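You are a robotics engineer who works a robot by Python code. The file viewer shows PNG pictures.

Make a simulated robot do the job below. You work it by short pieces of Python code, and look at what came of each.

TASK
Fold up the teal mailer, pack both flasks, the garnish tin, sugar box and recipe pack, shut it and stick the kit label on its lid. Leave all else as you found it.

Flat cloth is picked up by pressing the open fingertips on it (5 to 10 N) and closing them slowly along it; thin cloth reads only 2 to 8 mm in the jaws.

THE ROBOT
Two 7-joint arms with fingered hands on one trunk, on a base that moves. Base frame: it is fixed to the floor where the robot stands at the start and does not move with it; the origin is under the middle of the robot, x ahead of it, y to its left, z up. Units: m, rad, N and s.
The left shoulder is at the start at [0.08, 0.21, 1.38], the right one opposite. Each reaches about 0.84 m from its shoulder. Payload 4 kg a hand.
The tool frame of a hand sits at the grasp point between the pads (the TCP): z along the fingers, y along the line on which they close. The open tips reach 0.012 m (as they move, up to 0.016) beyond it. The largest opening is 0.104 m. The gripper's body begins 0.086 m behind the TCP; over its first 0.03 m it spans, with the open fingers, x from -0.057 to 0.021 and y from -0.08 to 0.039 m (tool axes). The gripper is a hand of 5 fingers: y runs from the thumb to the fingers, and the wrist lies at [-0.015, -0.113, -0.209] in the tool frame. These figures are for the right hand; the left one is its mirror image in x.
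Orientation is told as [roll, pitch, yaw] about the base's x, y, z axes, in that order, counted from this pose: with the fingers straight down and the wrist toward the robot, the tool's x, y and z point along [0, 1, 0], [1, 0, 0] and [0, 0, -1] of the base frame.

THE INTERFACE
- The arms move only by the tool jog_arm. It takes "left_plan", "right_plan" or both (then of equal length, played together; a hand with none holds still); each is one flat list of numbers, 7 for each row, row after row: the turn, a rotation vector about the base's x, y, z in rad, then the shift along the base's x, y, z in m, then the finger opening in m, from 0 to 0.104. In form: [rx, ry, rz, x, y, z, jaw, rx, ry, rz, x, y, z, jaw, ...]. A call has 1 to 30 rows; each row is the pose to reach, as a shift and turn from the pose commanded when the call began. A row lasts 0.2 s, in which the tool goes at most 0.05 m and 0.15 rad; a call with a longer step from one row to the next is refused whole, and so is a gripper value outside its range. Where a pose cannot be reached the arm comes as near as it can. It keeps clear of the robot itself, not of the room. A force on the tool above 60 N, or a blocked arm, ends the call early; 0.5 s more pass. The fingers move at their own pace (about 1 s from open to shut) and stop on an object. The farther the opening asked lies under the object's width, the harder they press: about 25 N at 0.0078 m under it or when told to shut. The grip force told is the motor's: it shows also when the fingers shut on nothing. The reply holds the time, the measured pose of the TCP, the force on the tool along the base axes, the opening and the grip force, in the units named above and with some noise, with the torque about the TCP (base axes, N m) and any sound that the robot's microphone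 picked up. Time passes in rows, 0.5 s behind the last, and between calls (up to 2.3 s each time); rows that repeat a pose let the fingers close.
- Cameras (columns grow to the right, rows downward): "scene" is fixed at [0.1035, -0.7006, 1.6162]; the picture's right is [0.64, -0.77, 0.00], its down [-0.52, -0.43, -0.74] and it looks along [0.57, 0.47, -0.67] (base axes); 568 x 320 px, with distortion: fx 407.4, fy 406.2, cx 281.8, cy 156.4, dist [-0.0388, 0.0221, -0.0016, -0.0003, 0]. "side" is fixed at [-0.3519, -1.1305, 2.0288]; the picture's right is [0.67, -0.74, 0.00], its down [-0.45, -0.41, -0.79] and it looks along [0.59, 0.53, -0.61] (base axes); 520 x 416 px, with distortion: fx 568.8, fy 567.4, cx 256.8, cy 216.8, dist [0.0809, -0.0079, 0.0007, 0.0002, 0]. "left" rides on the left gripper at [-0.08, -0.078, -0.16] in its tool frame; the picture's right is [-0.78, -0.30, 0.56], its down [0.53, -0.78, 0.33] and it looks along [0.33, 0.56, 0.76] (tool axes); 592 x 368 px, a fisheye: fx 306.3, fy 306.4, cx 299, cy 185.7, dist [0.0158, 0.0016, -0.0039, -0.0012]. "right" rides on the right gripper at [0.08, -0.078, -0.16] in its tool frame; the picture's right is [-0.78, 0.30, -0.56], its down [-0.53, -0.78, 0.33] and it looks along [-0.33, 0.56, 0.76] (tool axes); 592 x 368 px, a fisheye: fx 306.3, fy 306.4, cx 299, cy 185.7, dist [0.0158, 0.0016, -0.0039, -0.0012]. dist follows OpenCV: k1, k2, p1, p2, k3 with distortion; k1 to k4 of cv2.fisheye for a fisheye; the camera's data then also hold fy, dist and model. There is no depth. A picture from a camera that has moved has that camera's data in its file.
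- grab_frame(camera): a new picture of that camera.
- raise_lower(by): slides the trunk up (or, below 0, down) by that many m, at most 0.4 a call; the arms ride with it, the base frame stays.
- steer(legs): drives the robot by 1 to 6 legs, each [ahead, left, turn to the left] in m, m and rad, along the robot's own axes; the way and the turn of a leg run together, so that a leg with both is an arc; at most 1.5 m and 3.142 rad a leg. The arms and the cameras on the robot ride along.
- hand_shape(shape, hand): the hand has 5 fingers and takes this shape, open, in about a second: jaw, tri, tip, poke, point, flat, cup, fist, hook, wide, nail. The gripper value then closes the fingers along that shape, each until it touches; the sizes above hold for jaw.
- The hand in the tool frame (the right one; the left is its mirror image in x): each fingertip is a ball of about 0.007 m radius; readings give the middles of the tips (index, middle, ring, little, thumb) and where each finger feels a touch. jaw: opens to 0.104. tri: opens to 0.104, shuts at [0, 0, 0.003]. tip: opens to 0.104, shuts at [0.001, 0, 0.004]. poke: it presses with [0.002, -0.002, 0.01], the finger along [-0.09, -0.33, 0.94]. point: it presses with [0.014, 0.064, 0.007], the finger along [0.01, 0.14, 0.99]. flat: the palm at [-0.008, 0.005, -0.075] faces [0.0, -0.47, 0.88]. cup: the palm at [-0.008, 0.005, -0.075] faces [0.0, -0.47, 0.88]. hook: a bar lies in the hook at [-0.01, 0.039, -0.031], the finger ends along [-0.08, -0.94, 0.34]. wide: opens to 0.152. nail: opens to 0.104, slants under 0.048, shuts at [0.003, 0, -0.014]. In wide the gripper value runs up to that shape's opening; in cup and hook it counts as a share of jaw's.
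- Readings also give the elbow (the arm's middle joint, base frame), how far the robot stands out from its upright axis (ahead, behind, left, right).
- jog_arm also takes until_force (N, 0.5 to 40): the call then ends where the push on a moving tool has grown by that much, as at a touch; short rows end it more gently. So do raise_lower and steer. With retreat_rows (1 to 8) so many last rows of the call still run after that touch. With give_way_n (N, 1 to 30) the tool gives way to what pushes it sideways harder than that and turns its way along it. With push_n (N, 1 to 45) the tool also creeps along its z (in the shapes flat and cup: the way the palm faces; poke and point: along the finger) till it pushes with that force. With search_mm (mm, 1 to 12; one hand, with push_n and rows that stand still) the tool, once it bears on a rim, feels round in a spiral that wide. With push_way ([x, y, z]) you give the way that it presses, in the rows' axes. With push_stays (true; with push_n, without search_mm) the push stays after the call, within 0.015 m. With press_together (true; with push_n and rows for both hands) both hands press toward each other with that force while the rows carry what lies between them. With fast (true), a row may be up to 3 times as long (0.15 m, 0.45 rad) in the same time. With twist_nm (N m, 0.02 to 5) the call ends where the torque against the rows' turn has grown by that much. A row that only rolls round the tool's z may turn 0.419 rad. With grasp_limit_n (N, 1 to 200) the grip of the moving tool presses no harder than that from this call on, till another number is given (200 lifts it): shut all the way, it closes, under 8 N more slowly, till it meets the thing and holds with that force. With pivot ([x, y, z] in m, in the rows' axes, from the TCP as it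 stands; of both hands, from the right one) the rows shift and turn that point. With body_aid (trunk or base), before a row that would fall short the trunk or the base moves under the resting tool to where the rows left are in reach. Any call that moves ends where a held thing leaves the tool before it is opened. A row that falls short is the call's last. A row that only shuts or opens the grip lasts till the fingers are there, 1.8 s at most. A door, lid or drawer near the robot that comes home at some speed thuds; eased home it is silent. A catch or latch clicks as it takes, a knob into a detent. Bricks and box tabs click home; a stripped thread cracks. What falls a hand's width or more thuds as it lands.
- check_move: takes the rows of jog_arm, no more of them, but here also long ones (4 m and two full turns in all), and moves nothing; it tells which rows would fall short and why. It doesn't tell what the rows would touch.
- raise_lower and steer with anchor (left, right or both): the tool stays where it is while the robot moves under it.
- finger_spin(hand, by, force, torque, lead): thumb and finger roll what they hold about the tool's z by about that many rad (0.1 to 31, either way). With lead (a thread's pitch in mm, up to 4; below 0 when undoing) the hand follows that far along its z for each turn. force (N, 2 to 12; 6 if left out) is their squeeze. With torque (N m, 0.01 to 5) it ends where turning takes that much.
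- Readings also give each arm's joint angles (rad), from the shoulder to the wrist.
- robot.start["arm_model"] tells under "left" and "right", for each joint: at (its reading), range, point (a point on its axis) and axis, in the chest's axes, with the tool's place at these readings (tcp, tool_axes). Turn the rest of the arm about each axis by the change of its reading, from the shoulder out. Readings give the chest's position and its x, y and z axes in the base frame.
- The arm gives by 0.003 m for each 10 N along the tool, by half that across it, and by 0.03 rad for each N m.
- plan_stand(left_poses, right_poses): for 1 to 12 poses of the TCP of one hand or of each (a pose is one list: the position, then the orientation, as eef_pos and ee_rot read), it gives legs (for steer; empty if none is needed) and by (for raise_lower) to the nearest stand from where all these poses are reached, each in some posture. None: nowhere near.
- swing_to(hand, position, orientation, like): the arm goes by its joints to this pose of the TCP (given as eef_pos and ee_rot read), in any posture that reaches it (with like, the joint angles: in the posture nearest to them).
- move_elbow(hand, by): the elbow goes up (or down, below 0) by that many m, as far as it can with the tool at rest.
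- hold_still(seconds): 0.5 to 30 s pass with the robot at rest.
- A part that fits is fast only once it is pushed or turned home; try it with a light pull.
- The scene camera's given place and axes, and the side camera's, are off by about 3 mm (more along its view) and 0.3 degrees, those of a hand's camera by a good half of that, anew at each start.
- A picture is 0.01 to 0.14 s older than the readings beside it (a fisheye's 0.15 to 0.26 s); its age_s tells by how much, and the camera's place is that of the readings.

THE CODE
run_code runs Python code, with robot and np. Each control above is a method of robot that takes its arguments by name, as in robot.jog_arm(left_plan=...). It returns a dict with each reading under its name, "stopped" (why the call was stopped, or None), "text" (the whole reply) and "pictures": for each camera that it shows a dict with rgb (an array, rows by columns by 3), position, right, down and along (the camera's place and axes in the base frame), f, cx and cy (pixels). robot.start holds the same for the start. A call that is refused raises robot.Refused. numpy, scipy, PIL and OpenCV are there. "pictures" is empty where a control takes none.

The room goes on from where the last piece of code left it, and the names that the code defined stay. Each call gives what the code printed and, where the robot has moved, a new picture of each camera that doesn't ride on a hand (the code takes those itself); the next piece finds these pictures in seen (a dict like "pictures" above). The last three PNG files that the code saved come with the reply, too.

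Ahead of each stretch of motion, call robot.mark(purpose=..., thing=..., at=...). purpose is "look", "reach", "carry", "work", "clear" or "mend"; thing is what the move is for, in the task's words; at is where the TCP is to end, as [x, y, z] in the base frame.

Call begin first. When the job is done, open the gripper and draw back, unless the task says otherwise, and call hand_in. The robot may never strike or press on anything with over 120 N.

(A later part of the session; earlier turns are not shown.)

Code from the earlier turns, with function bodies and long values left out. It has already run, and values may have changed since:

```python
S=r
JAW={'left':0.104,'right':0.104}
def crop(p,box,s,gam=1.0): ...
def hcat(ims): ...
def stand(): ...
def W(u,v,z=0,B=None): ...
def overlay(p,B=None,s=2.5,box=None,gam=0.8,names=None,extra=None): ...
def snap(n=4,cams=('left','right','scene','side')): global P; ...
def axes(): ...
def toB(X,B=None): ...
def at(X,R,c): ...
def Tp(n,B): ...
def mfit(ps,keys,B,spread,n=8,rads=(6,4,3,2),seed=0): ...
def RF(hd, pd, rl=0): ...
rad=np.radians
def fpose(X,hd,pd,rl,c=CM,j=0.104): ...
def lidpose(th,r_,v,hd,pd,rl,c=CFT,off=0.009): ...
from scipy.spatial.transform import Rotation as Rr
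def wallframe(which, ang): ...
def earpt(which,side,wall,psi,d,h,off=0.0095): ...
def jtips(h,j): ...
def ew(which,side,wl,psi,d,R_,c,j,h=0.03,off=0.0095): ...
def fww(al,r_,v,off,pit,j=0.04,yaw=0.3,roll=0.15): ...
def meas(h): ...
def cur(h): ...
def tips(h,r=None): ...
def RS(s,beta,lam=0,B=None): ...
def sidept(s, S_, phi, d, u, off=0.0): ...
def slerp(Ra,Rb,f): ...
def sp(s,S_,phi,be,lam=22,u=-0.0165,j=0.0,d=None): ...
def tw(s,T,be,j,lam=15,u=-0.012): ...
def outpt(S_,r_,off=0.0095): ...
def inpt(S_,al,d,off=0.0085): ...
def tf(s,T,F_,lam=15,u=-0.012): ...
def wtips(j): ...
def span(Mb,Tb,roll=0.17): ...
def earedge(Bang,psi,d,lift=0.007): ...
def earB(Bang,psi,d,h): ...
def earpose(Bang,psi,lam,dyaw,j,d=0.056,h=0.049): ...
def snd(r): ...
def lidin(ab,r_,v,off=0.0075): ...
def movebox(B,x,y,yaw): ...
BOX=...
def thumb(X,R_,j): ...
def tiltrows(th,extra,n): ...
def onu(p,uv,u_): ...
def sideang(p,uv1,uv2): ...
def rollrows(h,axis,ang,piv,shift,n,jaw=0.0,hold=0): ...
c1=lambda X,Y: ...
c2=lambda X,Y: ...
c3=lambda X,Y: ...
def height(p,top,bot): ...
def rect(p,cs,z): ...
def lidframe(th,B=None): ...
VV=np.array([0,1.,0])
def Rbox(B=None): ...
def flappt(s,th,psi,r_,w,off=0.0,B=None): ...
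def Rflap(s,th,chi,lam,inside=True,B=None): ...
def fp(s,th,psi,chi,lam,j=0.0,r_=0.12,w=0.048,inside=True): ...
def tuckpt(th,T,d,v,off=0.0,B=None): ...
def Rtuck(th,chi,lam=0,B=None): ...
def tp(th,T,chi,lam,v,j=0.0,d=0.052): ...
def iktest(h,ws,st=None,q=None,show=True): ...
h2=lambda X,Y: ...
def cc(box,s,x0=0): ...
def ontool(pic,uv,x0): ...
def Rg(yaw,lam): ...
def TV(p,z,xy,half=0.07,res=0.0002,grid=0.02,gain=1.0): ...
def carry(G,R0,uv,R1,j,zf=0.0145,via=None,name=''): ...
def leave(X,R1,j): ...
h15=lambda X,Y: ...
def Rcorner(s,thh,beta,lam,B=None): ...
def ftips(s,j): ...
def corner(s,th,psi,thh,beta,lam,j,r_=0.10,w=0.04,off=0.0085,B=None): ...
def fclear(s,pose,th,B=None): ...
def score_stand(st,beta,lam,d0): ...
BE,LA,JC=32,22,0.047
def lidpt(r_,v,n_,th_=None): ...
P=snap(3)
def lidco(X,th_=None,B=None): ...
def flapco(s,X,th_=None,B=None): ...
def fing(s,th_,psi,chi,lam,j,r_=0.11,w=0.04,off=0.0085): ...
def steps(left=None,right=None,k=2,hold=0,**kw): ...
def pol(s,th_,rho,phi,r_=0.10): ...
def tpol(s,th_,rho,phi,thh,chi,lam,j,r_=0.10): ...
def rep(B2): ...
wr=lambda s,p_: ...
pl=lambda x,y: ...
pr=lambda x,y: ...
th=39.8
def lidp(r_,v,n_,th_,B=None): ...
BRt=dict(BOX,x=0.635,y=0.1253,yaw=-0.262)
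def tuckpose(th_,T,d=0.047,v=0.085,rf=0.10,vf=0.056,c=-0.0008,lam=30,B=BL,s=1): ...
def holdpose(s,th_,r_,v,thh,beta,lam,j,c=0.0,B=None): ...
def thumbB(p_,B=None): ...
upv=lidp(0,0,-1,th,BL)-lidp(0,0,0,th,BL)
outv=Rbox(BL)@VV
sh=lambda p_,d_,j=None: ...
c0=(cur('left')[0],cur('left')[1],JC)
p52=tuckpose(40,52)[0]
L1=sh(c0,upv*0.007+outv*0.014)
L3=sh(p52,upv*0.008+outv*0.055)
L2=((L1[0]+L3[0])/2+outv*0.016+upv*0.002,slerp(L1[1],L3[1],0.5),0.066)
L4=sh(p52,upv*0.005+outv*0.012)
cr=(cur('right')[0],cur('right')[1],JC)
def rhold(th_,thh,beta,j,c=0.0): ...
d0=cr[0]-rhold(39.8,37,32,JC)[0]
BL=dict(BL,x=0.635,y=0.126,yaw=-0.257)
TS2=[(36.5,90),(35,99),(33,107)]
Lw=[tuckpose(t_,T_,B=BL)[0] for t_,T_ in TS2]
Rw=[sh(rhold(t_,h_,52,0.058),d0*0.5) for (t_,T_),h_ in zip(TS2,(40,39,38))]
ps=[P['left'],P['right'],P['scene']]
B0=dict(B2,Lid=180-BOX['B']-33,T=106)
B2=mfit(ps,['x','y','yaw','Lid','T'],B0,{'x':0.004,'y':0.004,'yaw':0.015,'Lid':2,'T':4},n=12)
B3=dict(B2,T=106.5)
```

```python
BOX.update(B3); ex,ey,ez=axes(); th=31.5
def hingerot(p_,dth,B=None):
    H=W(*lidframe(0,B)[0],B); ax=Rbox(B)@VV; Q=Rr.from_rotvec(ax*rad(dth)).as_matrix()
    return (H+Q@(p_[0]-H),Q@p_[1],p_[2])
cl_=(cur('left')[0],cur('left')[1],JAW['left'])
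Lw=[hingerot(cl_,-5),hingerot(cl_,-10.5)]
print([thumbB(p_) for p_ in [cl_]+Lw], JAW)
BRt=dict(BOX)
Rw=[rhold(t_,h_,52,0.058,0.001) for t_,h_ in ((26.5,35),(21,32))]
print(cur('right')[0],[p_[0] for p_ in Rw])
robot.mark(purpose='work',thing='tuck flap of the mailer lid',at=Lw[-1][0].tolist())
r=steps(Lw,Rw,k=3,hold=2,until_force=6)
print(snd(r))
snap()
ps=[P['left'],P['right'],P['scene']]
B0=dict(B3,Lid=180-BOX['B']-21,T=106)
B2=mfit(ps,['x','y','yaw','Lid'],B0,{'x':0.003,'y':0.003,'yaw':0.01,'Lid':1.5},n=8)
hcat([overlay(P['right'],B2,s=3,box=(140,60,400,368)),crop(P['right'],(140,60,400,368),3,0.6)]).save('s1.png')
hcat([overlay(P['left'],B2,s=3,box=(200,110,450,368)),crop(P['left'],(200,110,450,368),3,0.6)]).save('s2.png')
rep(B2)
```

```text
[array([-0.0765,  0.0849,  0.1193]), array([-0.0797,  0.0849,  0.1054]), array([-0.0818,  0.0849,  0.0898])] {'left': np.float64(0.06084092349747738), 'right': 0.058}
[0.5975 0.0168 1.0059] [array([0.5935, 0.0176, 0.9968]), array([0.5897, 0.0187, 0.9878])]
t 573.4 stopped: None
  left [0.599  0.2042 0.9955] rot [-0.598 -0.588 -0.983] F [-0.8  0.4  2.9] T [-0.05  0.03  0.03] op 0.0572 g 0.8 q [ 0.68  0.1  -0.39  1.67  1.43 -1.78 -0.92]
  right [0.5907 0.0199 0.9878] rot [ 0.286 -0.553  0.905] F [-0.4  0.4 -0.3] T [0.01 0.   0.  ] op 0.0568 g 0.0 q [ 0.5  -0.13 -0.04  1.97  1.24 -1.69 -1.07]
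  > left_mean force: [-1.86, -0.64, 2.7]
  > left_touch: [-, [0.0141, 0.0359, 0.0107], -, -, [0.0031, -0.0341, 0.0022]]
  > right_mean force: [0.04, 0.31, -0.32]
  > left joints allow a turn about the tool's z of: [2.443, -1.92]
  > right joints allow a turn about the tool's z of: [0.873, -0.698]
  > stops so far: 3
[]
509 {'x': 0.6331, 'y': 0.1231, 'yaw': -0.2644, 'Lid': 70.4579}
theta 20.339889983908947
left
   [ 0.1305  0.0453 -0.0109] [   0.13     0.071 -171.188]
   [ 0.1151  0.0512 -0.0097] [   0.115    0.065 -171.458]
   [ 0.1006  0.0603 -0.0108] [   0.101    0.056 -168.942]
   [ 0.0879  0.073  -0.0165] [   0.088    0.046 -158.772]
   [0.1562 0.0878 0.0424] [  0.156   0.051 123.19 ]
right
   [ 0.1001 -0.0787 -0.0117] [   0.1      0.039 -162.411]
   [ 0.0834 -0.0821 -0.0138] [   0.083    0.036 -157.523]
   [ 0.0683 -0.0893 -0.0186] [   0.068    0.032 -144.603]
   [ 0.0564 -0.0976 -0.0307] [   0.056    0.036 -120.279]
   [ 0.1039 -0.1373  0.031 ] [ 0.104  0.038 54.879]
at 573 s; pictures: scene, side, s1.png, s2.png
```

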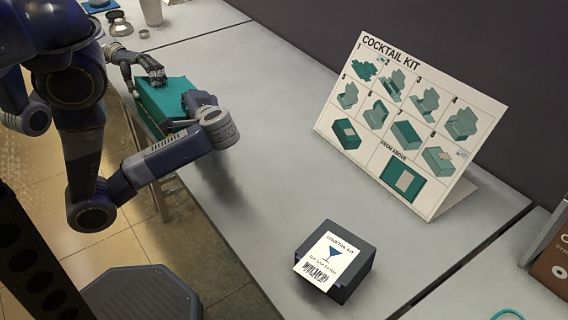

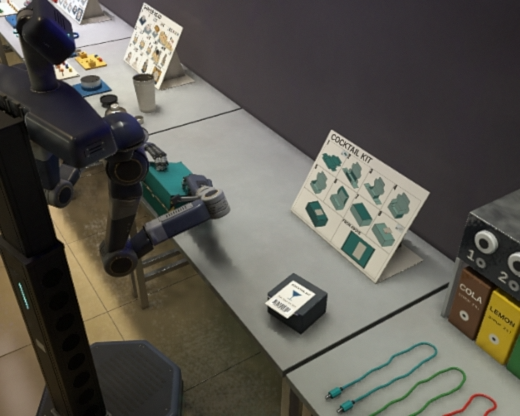

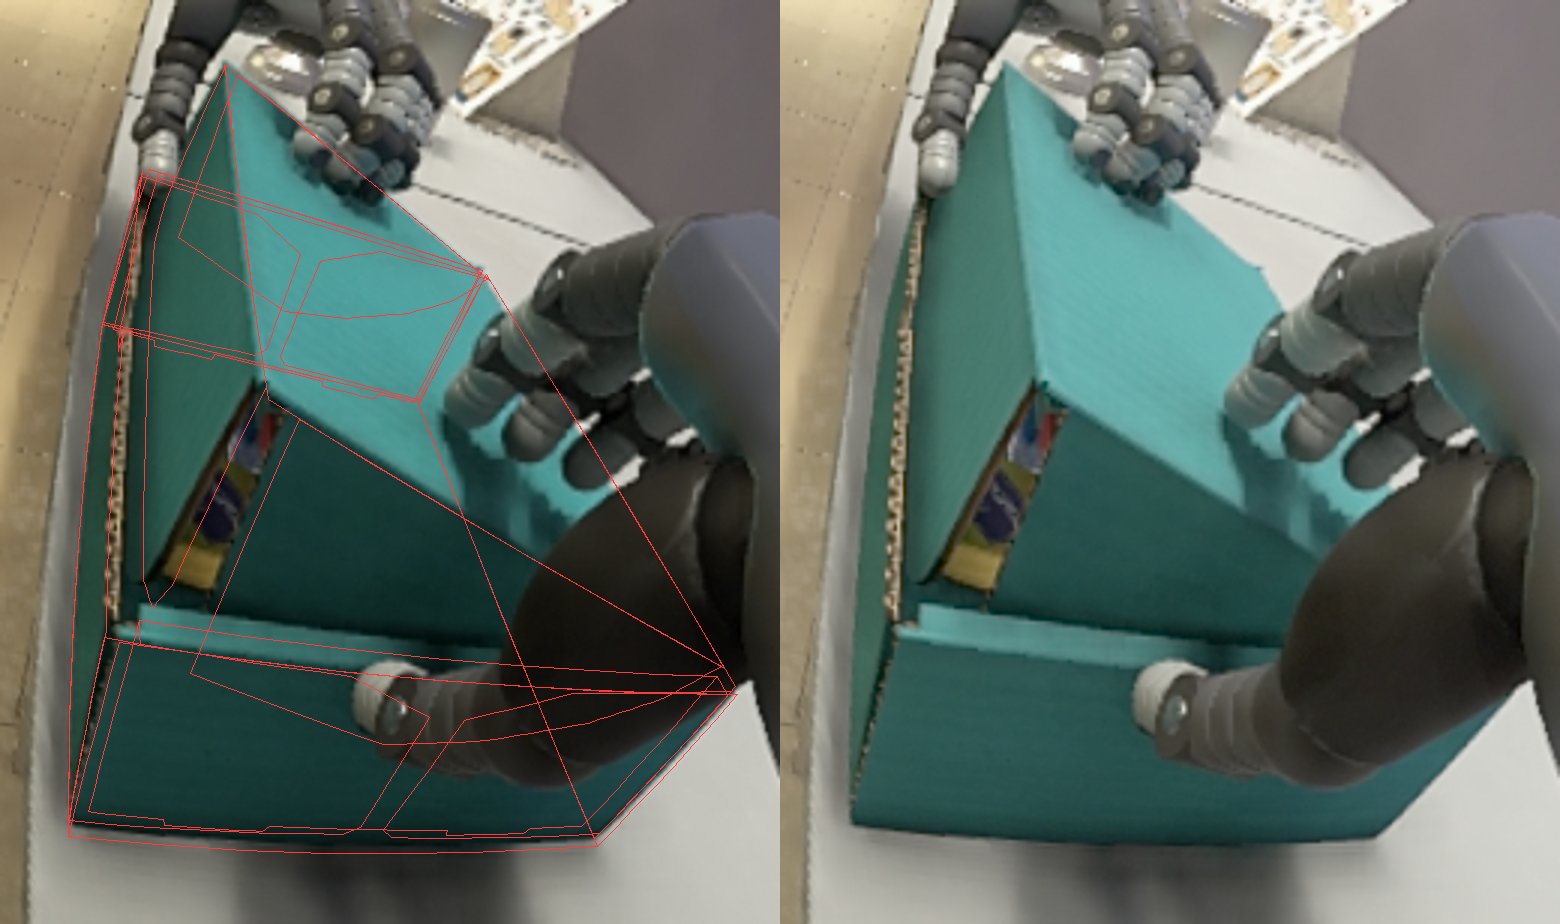

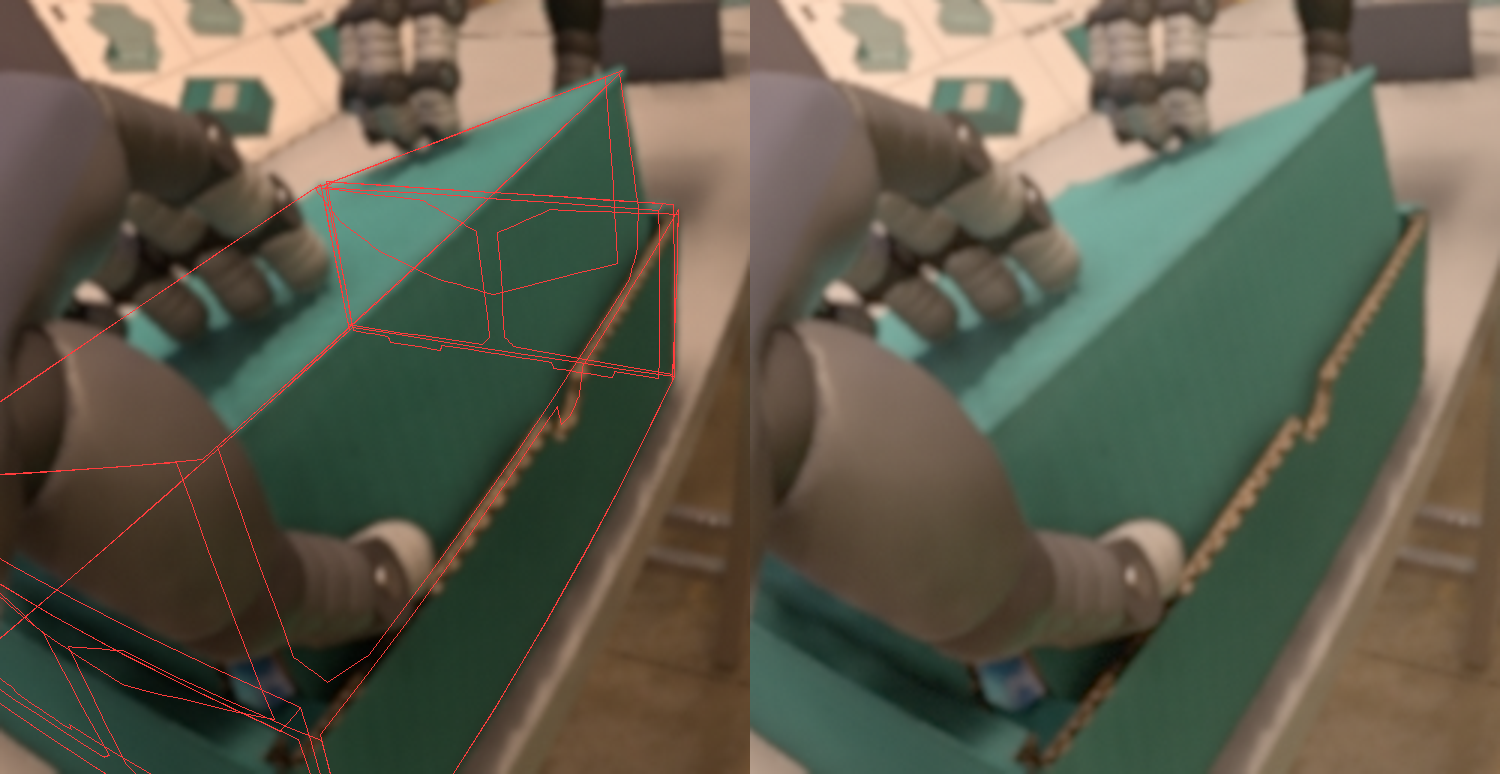

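```python
BOX.update(dict(B2,x=0.635,y=0.124,yaw=-0.265)); ex,ey,ez=axes(); th=20.8
def holdpose2(s,th_,r_,v,thh,beta,lam,j,c=0.0,B=None,k=1):
    R_=Rcorner(s,thh,beta,lam,B); p_=at(lidp(r_,s*v,-0.0083,th_,B),R_,ftips(s,j)[k])
    m=min(-lidco(p_+R_@t_,th_,B)[2]-0.0083 for t_ in ftips(s,j))
    return (p_+(c-m)*(lidp(0,0,-1,th_,B)-lidp(0,0,0,th_,B)),R_,j)
print([np.round(lidco(t_,th),4) for t_ in tips('left')])
seq=[(20.8,49,33.6,0.059),(20.8,55,41,0.068),(19.5,56,48,0.084),(13,50,50,0.088),(6,44,50,0.088),(0,39,50,0.088)]
Lw=[holdpose2(1,t_,0.117,0.052,h_,b_,30,j_) for t_,h_,b_,j_ in seq]
print(cur('left')[0])
for q_,p_ in zip(seq,Lw): print(q_,p_[0],np.array(fclear(1,p_,q_[0]))[:,2],thumbB(p_))
iktest('left',Lw,stand(),np.array(S['left_joint angles']))
BRt=dict(BOX)
Rw=[holdpose2(-1,t_,r_,0.080,h_,52,22,0.058,0.0,k=0) for t_,h_,r_ in ((20.8,32,0.104),(20.8,32,0.114),(19.5,32,0.124),(13,29,0.125),(6,26,0.125),(0,24,0.125))]
print(cur('right')[0])
for q_,p_ in zip(seq,Rw): print(p_[0],np.array(fclear(-1,p_,q_[0]))[:,2],thumbB(p_))
iktest('right',Rw,stand(),np.array(S['right_joint angles']))
```

```text
[array([ 0.1321,  0.0439, -0.0093]), array([ 0.1167,  0.0498, -0.0082]), array([ 0.1022,  0.0589, -0.0094]), array([ 0.0896,  0.0716, -0.0152]), array([0.1574, 0.0863, 0.0442])]
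[0.599  0.2042 0.9955]
(20.8, 49, 33.6, 0.059) [0.5991 0.2064 0.9962] [0.0025 0.     0.0002 0.0057] [-0.0799  0.0887  0.0906]
(20.8, 55, 41, 0.068) [0.5994 0.2135 0.9994] [ 0.0037  0.0004 -0.      0.0061] [-0.0843  0.1026  0.0961]
(19.5, 56, 48, 0.084) [0.599  0.2237 0.9963] [0.0036 0.0003 0.     0.007 ] [-0.0893  0.1222  0.0923]
(13, 50, 50, 0.088) [0.5964 0.2272 0.9802] [0.0035 0.0002 0.     0.0073] [-0.0905  0.1276  0.0733]
(6, 44, 50, 0.088) [0.5947 0.2277 0.9631] [ 0.004   0.0005 -0.      0.0071] [-0.0896  0.1276  0.0536]
(0, 39, 50, 0.088) [0.5947 0.2276 0.9484] [ 0.0046  0.0008 -0.      0.0068] [-0.0871  0.1276  0.037 ]
[0.599 0.206 0.996] [ 0.68  0.12 -0.39  1.66  1.42 -1.79 -0.91] 0.0 0.0 [0.33 0.35 0.99]
[0.599 0.213 0.999] [ 0.64  0.24 -0.43  1.62  1.4  -1.86 -0.79] 0.0 0.0 [0.36 0.37 1.  ]
[0.599 0.224 0.996] [ 0.62  0.32 -0.46  1.58  1.38 -1.92 -0.8 ] 0.0 0.0 [0.38 0.39 1.  ]
[0.596 0.227 0.98 ] [ 0.65  0.28 -0.46  1.58  1.35 -1.92 -0.96] 0.0 0.0 [0.37 0.38 1.  ]
[0.595 0.228 0.963] [ 0.68  0.22 -0.45  1.58  1.32 -1.9  -1.11] 0.0 0.0 [0.35 0.37 1.  ]
[0.595 0.228 0.948] [ 0.7   0.17 -0.44  1.57  1.3  -1.88 -1.25] 0.0 0.0 [0.34 0.36 0.99]
[0.5907 0.0199 0.9878]
[0.5878 0.0207 0.9869] [-0.      0.0023  0.0075  0.0187] [-0.0308 -0.1395  0.0821]
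[0.5788 0.0232 0.9905] [-0.      0.0023  0.0075  0.0187] [-0.0401 -0.1395  0.0857]
[0.5686 0.0259 0.9914] [0.     0.0019 0.0068 0.0177] [-0.0506 -0.1395  0.0867]
[0.5639 0.0272 0.9781] [0.     0.0009 0.0048 0.015 ] [-0.0544 -0.1395  0.0728]
[0.5614 0.0279 0.9633] [0.0003 0.     0.0028 0.0122] [-0.0558 -0.1395  0.0574]
[0.5605 0.0281 0.9513] [ 0.0014 -0.      0.0016  0.0102] [-0.0559 -0.1395  0.045 ]
[0.588 0.021 0.987] [ 0.5  -0.13 -0.04  1.96  1.24 -1.7  -1.08] 0.0 0.0 [ 0.27 -0.06  1.  ]
[0.579 0.023 0.99 ] [ 0.5  -0.16 -0.04  1.99  1.24 -1.7  -1.07] 0.0 0.0 [ 0.26 -0.05  1.  ]
[0.569 0.026 0.991] [ 0.5  -0.19 -0.03  2.03  1.24 -1.71 -1.08] 0.0 0.0 [ 0.25 -0.05  1.  ]
[0.564 0.027 0.978] [ 0.51 -0.25 -0.02  2.02  1.24 -1.68 -1.19] 0.0 0.0 [ 0.24 -0.04  1.01]
[0.561 0.028 0.963] [ 0.51 -0.29 -0.02  1.99  1.24 -1.65 -1.31] 0.0 0.0 [ 0.23 -0.03  1.01]
[0.56  0.028 0.951] [ 0.51 -0.32 -0.01  1.97  1.25 -1.63 -1.39] 0.0 0.0 [ 0.22 -0.03  1.01]
at 573 s; pictures: none, as the robot has not moved
```

```python
seq=[(20.8,56,41,0.068),(20.3,61,47,0.088),(17,60,50,0.102),(11,56,51,0.102),(5,52,51,0.102),(-0.5,48,51,0.102)]
Lw=[holdpose2(1,t_,0.117,0.051,h_,b_,33,j_) for t_,h_,b_,j_ in seq]
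for q_,p_ in zip(seq,Lw): print(q_,p_[0],np.array(fclear(1,p_,q_[0]))[:,2],thumbB(p_))
iktest('left',Lw,stand(),np.array(S['left_joint angles']))
Rw=[holdpose2(-1,q_[0],r_,0.081,h_,52,20,0.064,c_,k=0) for q_,h_,r_,c_ in zip(seq,(32,32,31,29,27,25),(0.107,0.112,0.115,0.115,0.115,0.115),(0.002,0.002,0.001,0,0,0))]
for q_,p_ in zip(seq,Rw): print(p_[0],thumbB(p_))
steps(Lw,Rw,k=2,hold=2,dry=True)
```

```text
(20.8, 56, 41, 0.068) [0.5984 0.2122 0.9993] [0.0029 0.     0.     0.0067] [-0.0851  0.1012  0.0963]
(20.3, 61, 47, 0.088) [0.597  0.2236 1.0001] [ 0.0045  0.0008 -0.      0.0067] [-0.0946  0.1225  0.0976]
(17, 60, 50, 0.102) [0.5944 0.2319 0.9922] [ 0.0052  0.0011 -0.      0.0067] [-0.1011  0.137   0.0879]
(11, 56, 51, 0.102) [0.5923 0.2332 0.9787] [0.0062 0.0016 0.     0.0064] [-0.1013  0.1384  0.0725]
(5, 52, 51, 0.102) [0.5906 0.2336 0.9646] [0.0072 0.0021 0.     0.006 ] [-0.1013  0.1384  0.0563]
(-0.5, 48, 51, 0.102) [0.5903 0.2337 0.9513] [ 0.008   0.0026 -0.      0.0056] [-0.0998  0.1384  0.0409]
[0.598 0.212 0.999] [ 0.65  0.22 -0.43  1.67  1.36 -1.84 -0.79] 0.0 0.0 [0.35 0.37 1.  ]
[0.597 0.224 1.   ] [ 0.62  0.32 -0.46  1.61  1.36 -1.92 -0.73] 0.0 0.0 [0.38 0.39 1.  ]
[0.594 0.232 0.992] [ 0.63  0.33 -0.47  1.59  1.35 -1.96 -0.79] 0.0 0.0 [0.38 0.39 1.  ]
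[0.592 0.233 0.979] [ 0.65  0.29 -0.47  1.59  1.32 -1.95 -0.9 ] 0.0 0.0 [0.37 0.39 1.  ]
[0.591 0.234 0.965] [ 0.67  0.24 -0.46  1.59  1.29 -1.93 -1.01] 0.0 0.0 [0.36 0.38 1.  ]
[0.59  0.234 0.951] [ 0.69  0.2  -0.46  1.59  1.27 -1.91 -1.12] 0.0 0.0 [0.35 0.37 1.  ]
[0.5841 0.0183 0.9881] [-0.0348 -0.1451  0.0818]
[0.5792 0.0197 0.989 ] [-0.0399 -0.1451  0.0827]
[0.5739 0.0211 0.9829] [-0.045  -0.1451  0.0763]
[0.5707 0.022  0.9704] [-0.0475 -0.1451  0.0634]
[0.5689 0.0224 0.9596] [-0.0484 -0.1451  0.0522]
[0.5683 0.0226 0.9494] [-0.0483 -0.1451  0.0416]
ok 14 rows
at 573 s; pictures: scene, side
```

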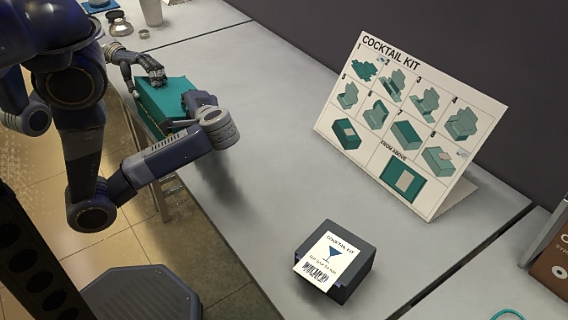

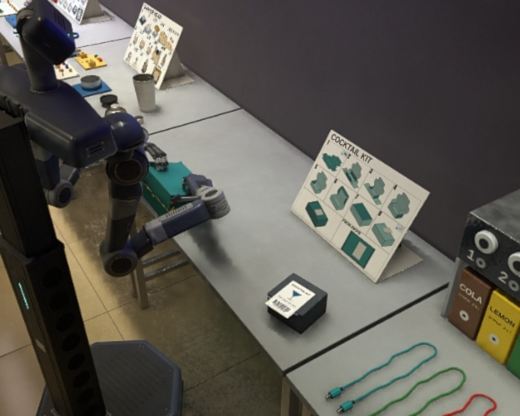

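```python
robot.mark(purpose='work',thing='mailer lid, pressed shut',at=Lw[-1][0].tolist())
r=steps(Lw,Rw,k=2,hold=2,until_force=12)
print(snd(r))
snap()
ps=[P['left'],P['right'],P['scene']]
B0=dict(BOX,Lid=180-BOX['B']-0,T=90)
B2=mfit(ps,['x','y','yaw','Lid'],B0,{'x':0.003,'y':0.003,'yaw':0.01,'Lid':1.5},n=8)
hcat([overlay(P['right'],B2,s=3,box=(140,60,420,368)),crop(P['right'],(140,60,420,368),3,0.6)]).save('s1.png')
hcat([overlay(P['left'],B2,s=3,box=(180,110,450,368)),crop(P['left'],(180,110,450,368),3,0.6)]).save('s2.png')
crop(P['scene'],(100,30,280,180),5,0.7).save('s3.png')
rep(B2)
```

```text
t 577.0 stopped: None
  left [0.5914 0.2328 0.9511] rot [-0.377 -0.432 -1.301] F [ 0.2 -0.5  0.7] T [-0.04 -0.05 -0.02] op 0.097 g 0.1 q [ 0.69  0.2  -0.44  1.6   1.26 -1.92 -1.12]
  right [0.5677 0.0212 0.9507] rot [ 0.183 -0.597  0.984] F [1.8 0.2 3. ] T [ 0.06 -0.09  0.  ] op 0.0624 g 0.1 q [ 0.56 -0.27 -0.05  1.93  1.25 -1.68 -1.36]
  > left_mean force: [0.3, -0.04, 1.01]
  > left_touch: [-, -, [0.0302, 0.0569, 0.0048], -, -]
  > right_mean force: [0.95, -0.46, 2.99]
  > right_touch: [-, [-0.0151, 0.0401, 0.0126], -, -, -]
  > left joints allow a turn about the tool's z of: [2.269, -2.094]
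  > right joints allow a turn about the tool's z of: [0.349, -0.698]
  > stops so far: 3
[]
625 {'x': 0.6349, 'y': 0.1247, 'yaw': -0.2663, 'Lid': 93.794}
theta -2.9961980910021424
left
   [ 0.13    0.0451 -0.0223] [   0.13     0.074 -162.428]
   [ 0.1153  0.0488 -0.0161] [   0.115    0.069 -166.46 ]
   [ 0.1     0.0561 -0.0128] [   0.1      0.061 -167.814]
   [ 0.0871  0.0749 -0.0188] [   0.087    0.045 -155.137]
   [0.1813 0.1383 0.0247] [ 0.181  0.034 47.266]
right
   [ 0.1138 -0.0829 -0.0172] [   0.114    0.037 -152.144]
   [ 0.0982 -0.087  -0.0139] [   0.098    0.032 -154.04 ]
   [ 0.0818 -0.0933 -0.0139] [   0.082    0.026 -147.871]
   [ 0.0662 -0.1001 -0.0226] [   0.066    0.027 -124.327]
   [ 0.1313 -0.1474  0.0265] [ 0.131  0.041 39.732]
at 577 s; pictures: scene, side, s1.png, s2.png, s3.png
```

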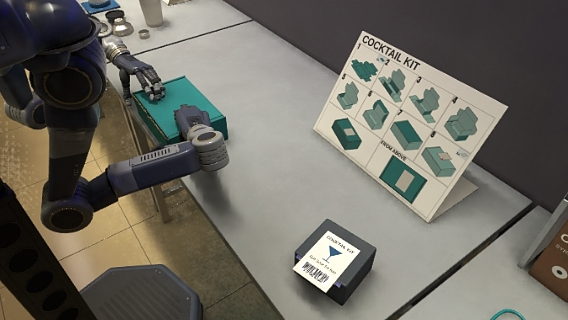

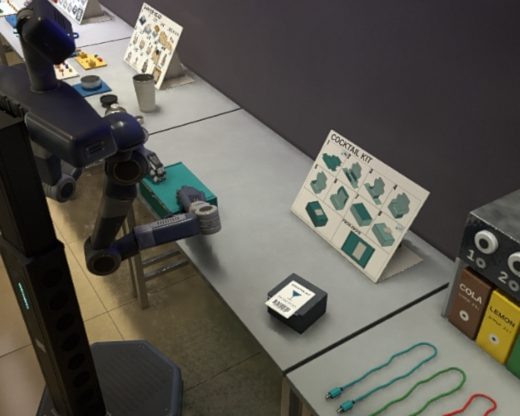

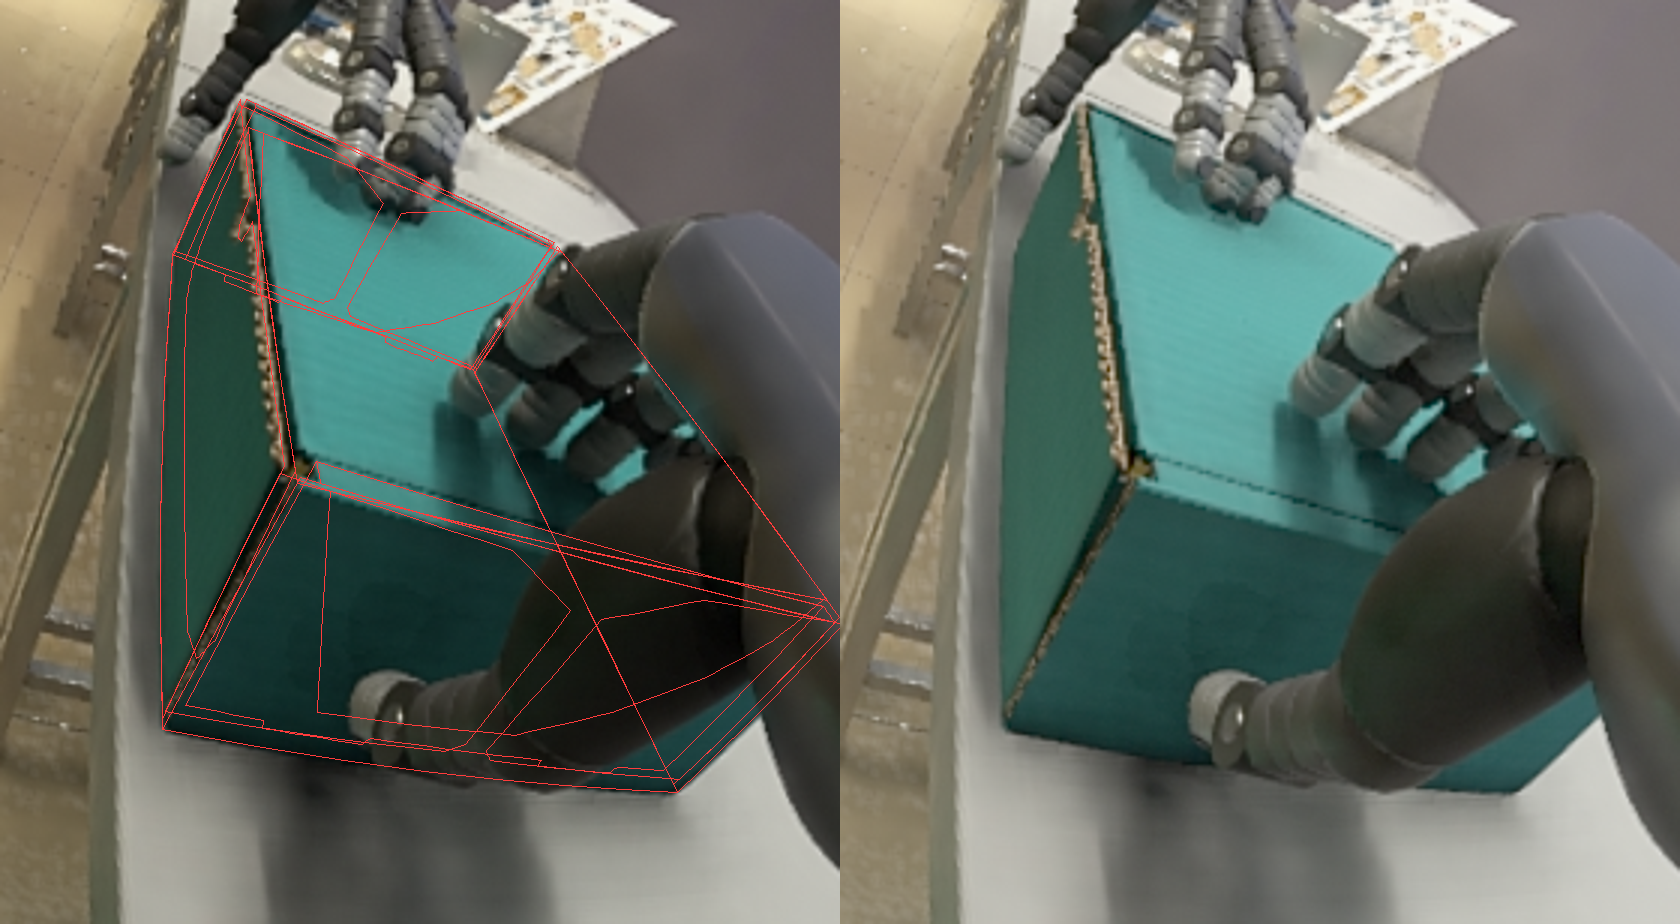

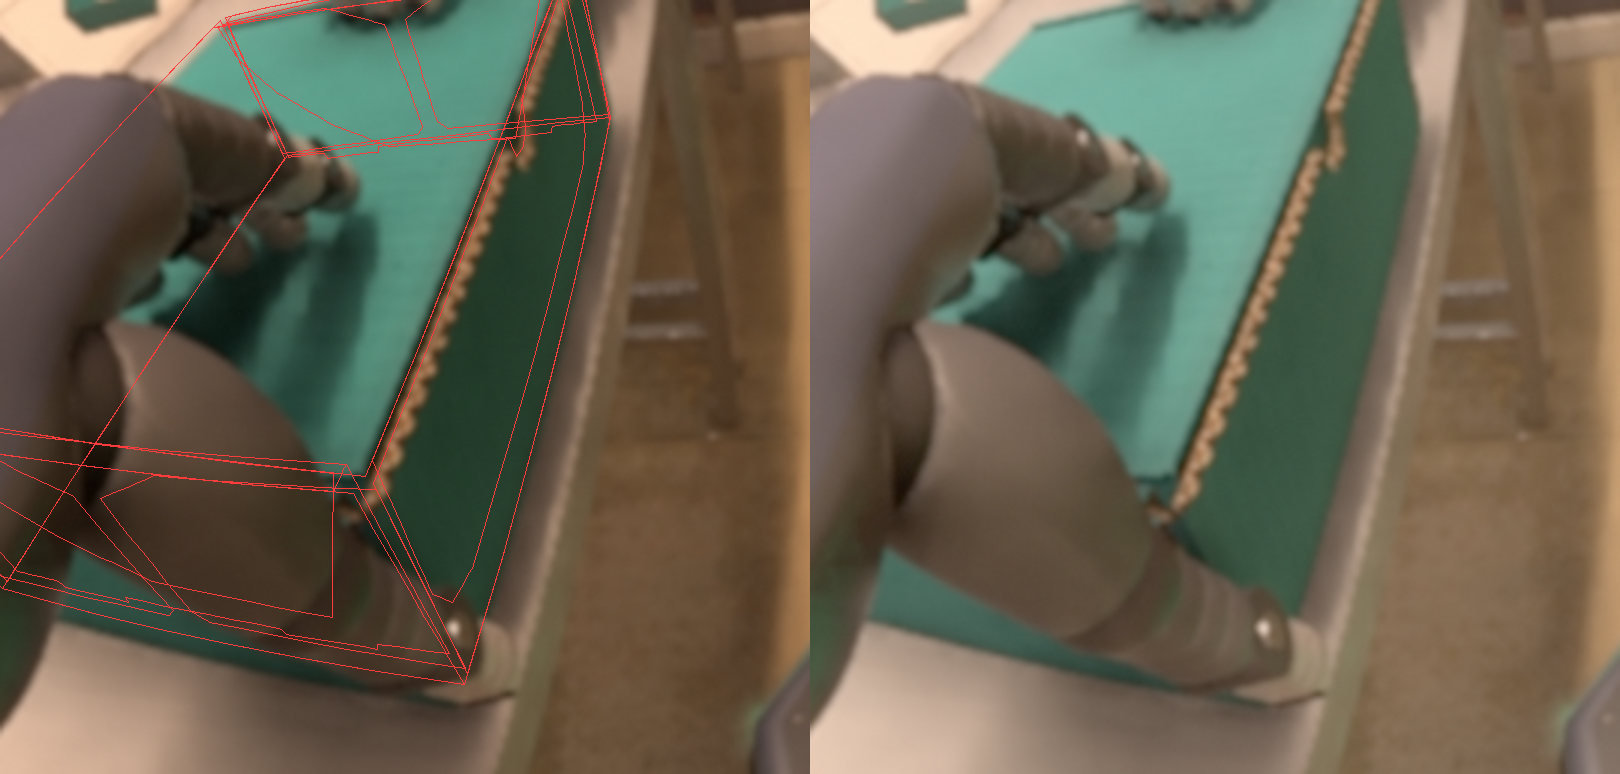

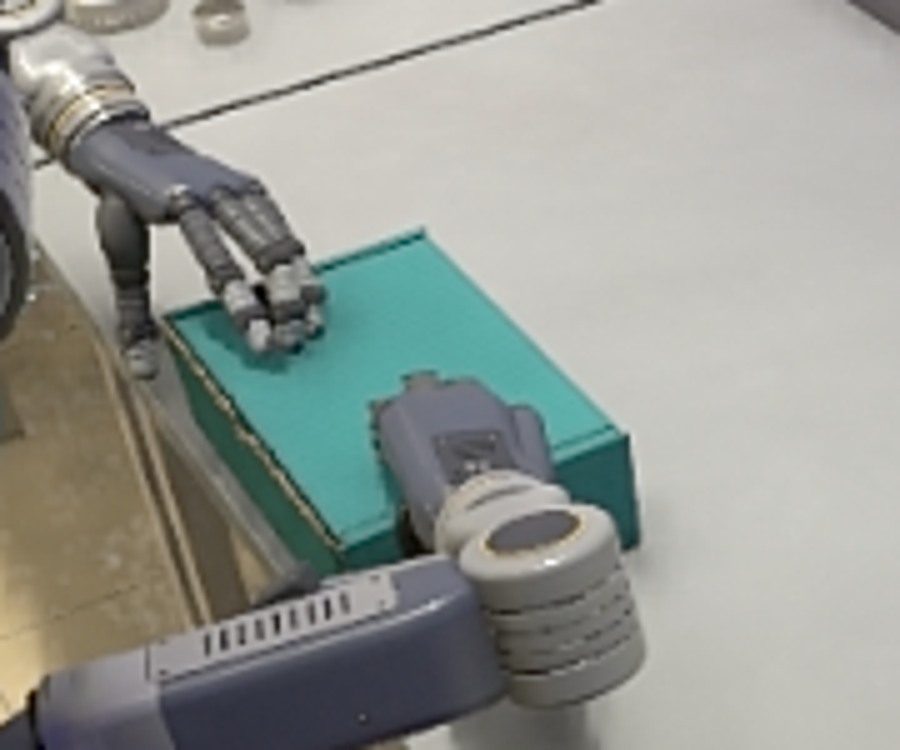

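```python
BOX.update(dict(B2,Lid=91.5,T=90)); ex,ey,ez=axes()
cl_=(cur('left')[0],cur('left')[1],JAW['left']); cr=(cur('right')[0],cur('right')[1],JAW['right'])
Lw=[sh(cl_,np.array([0,0,-0.005]))]; Rw=[sh(cr,np.array([0,0,-0.004]))]
robot.mark(purpose='work',thing='mailer lid, pressed shut',at=Lw[-1][0].tolist())
r=steps(Lw,Rw,k=4,hold=2,until_force=5)
print(snd(r))
snap()
hcat([crop(P['right'],(140,60,420,368),3,0.6),crop(P['left'],(180,60,450,368),3,0.6)]).save('s1.png')
```

```text
t 578.4 stopped: None
  left [0.5915 0.2336 0.9467] rot [-0.375 -0.439 -1.299] F [0.1 1.3 4.7] T [-0.18 -0.14  0.03] op 0.097 g 0.0 q [ 0.69  0.19 -0.44  1.59  1.26 -1.92 -1.14]
  right [0.5675 0.0226 0.9476] rot [ 0.179 -0.603  0.984] F [-1.1 -0.3  6.6] T [ 0.18 -0.23  0.03] op 0.0623 g 0.1 q [ 0.56 -0.27 -0.05  1.92  1.25 -1.67 -1.37]
  > left_mean force: [-0.19, 0.57, 3.86]
  > left_touch: [-, [0.0148, 0.0597, 0.0112], [0.0282, 0.0576, 0.0046], -, -]
  > right_mean force: [0.42, -1.25, 5.69]
  > right_touch: [-, [-0.0151, 0.0391, 0.0119], -, -, -]
  > left joints allow a turn about the tool's z of: [2.269, -2.094]
  > right joints allow a turn about the tool's z of: [0.349, -0.698]
  > stops so far: 3
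[]
at 578 s; pictures: scene, side, s1.png
```

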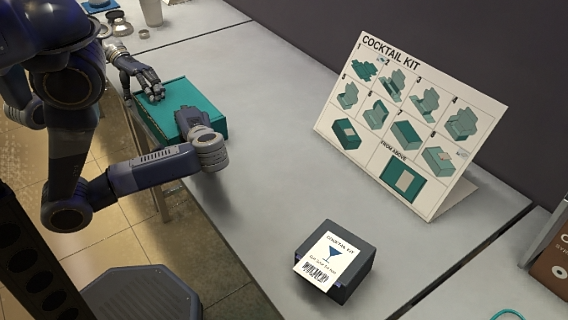

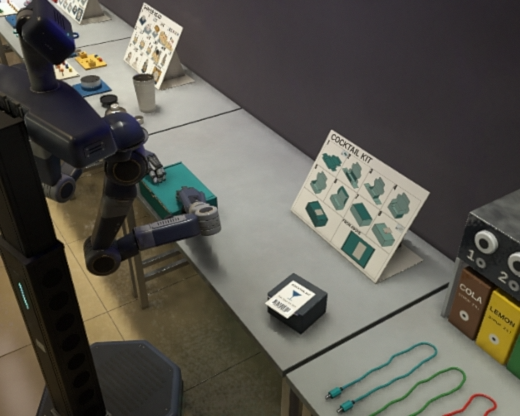

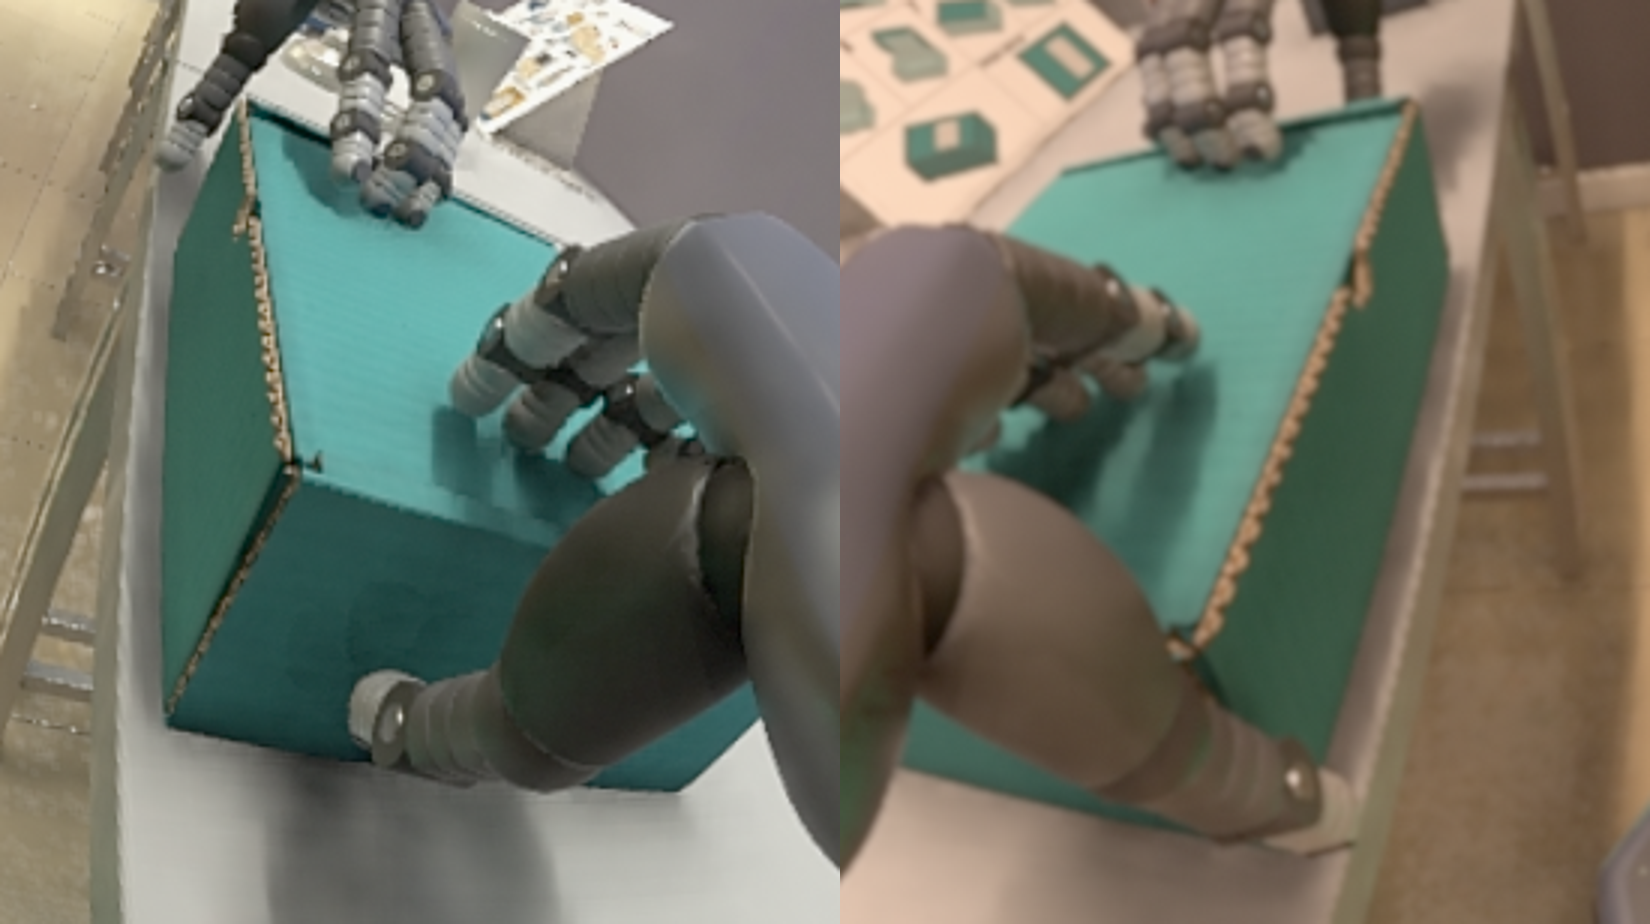

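```python
cl_=(meas('left')[0],meas('left')[1],JAW['left']); cr=(meas('right')[0],meas('right')[1],JAW['right'])
Lw=[sh(cl_,np.array([0,0,0.006])),sh(cl_,np.array([0,0,0.03])+ey*0.008)]; Rw=[sh(cr,np.array([0,0,0.006])),sh(cr,np.array([0,0,0.03])-ey*0.008)]
robot.mark(purpose='clear',thing='mailer lid',at=Rw[-1][0].tolist())
r=steps(Lw,Rw,k=[3,3],hold=2)
print(snd(r))
snap()
hcat([crop(P['right'],(140,60,420,368),3,0.6),crop(P['left'],(180,60,450,368),3,0.6)]).save('s1.png')
crop(P['scene'],(100,30,280,180),5,0.7).save('s2.png')
```

```text
t 580.1 stopped: None
  left [0.5941 0.2412 0.9772] rot [-0.377 -0.436 -1.298] F [-0.6  0.4  0.3] T [-0.04 -0.01 -0.03] op 0.097 g 0.0 q [ 0.69  0.24 -0.42  1.64  1.31 -1.96 -1.04]
  right [0.5651 0.0128 0.9781] rot [ 0.184 -0.597  0.985] F [ 0.4 -0.5  0.4] T [-0.01  0.01 -0.04] op 0.0618 g 0.0 q [ 0.57 -0.24 -0.02  2.    1.27 -1.74 -1.26]
  > left_mean force: [0.28, -0.13, 0.02]
  > right_mean force: [-0.09, -0.16, -0.24]
  > left joints allow a turn about the tool's z of: [2.269, -1.92]
  > right joints allow a turn about the tool's z of: [0.349, -0.524]
  > stops so far: 3
[]
at 580 s; pictures: scene, side, s1.png, s2.png
```

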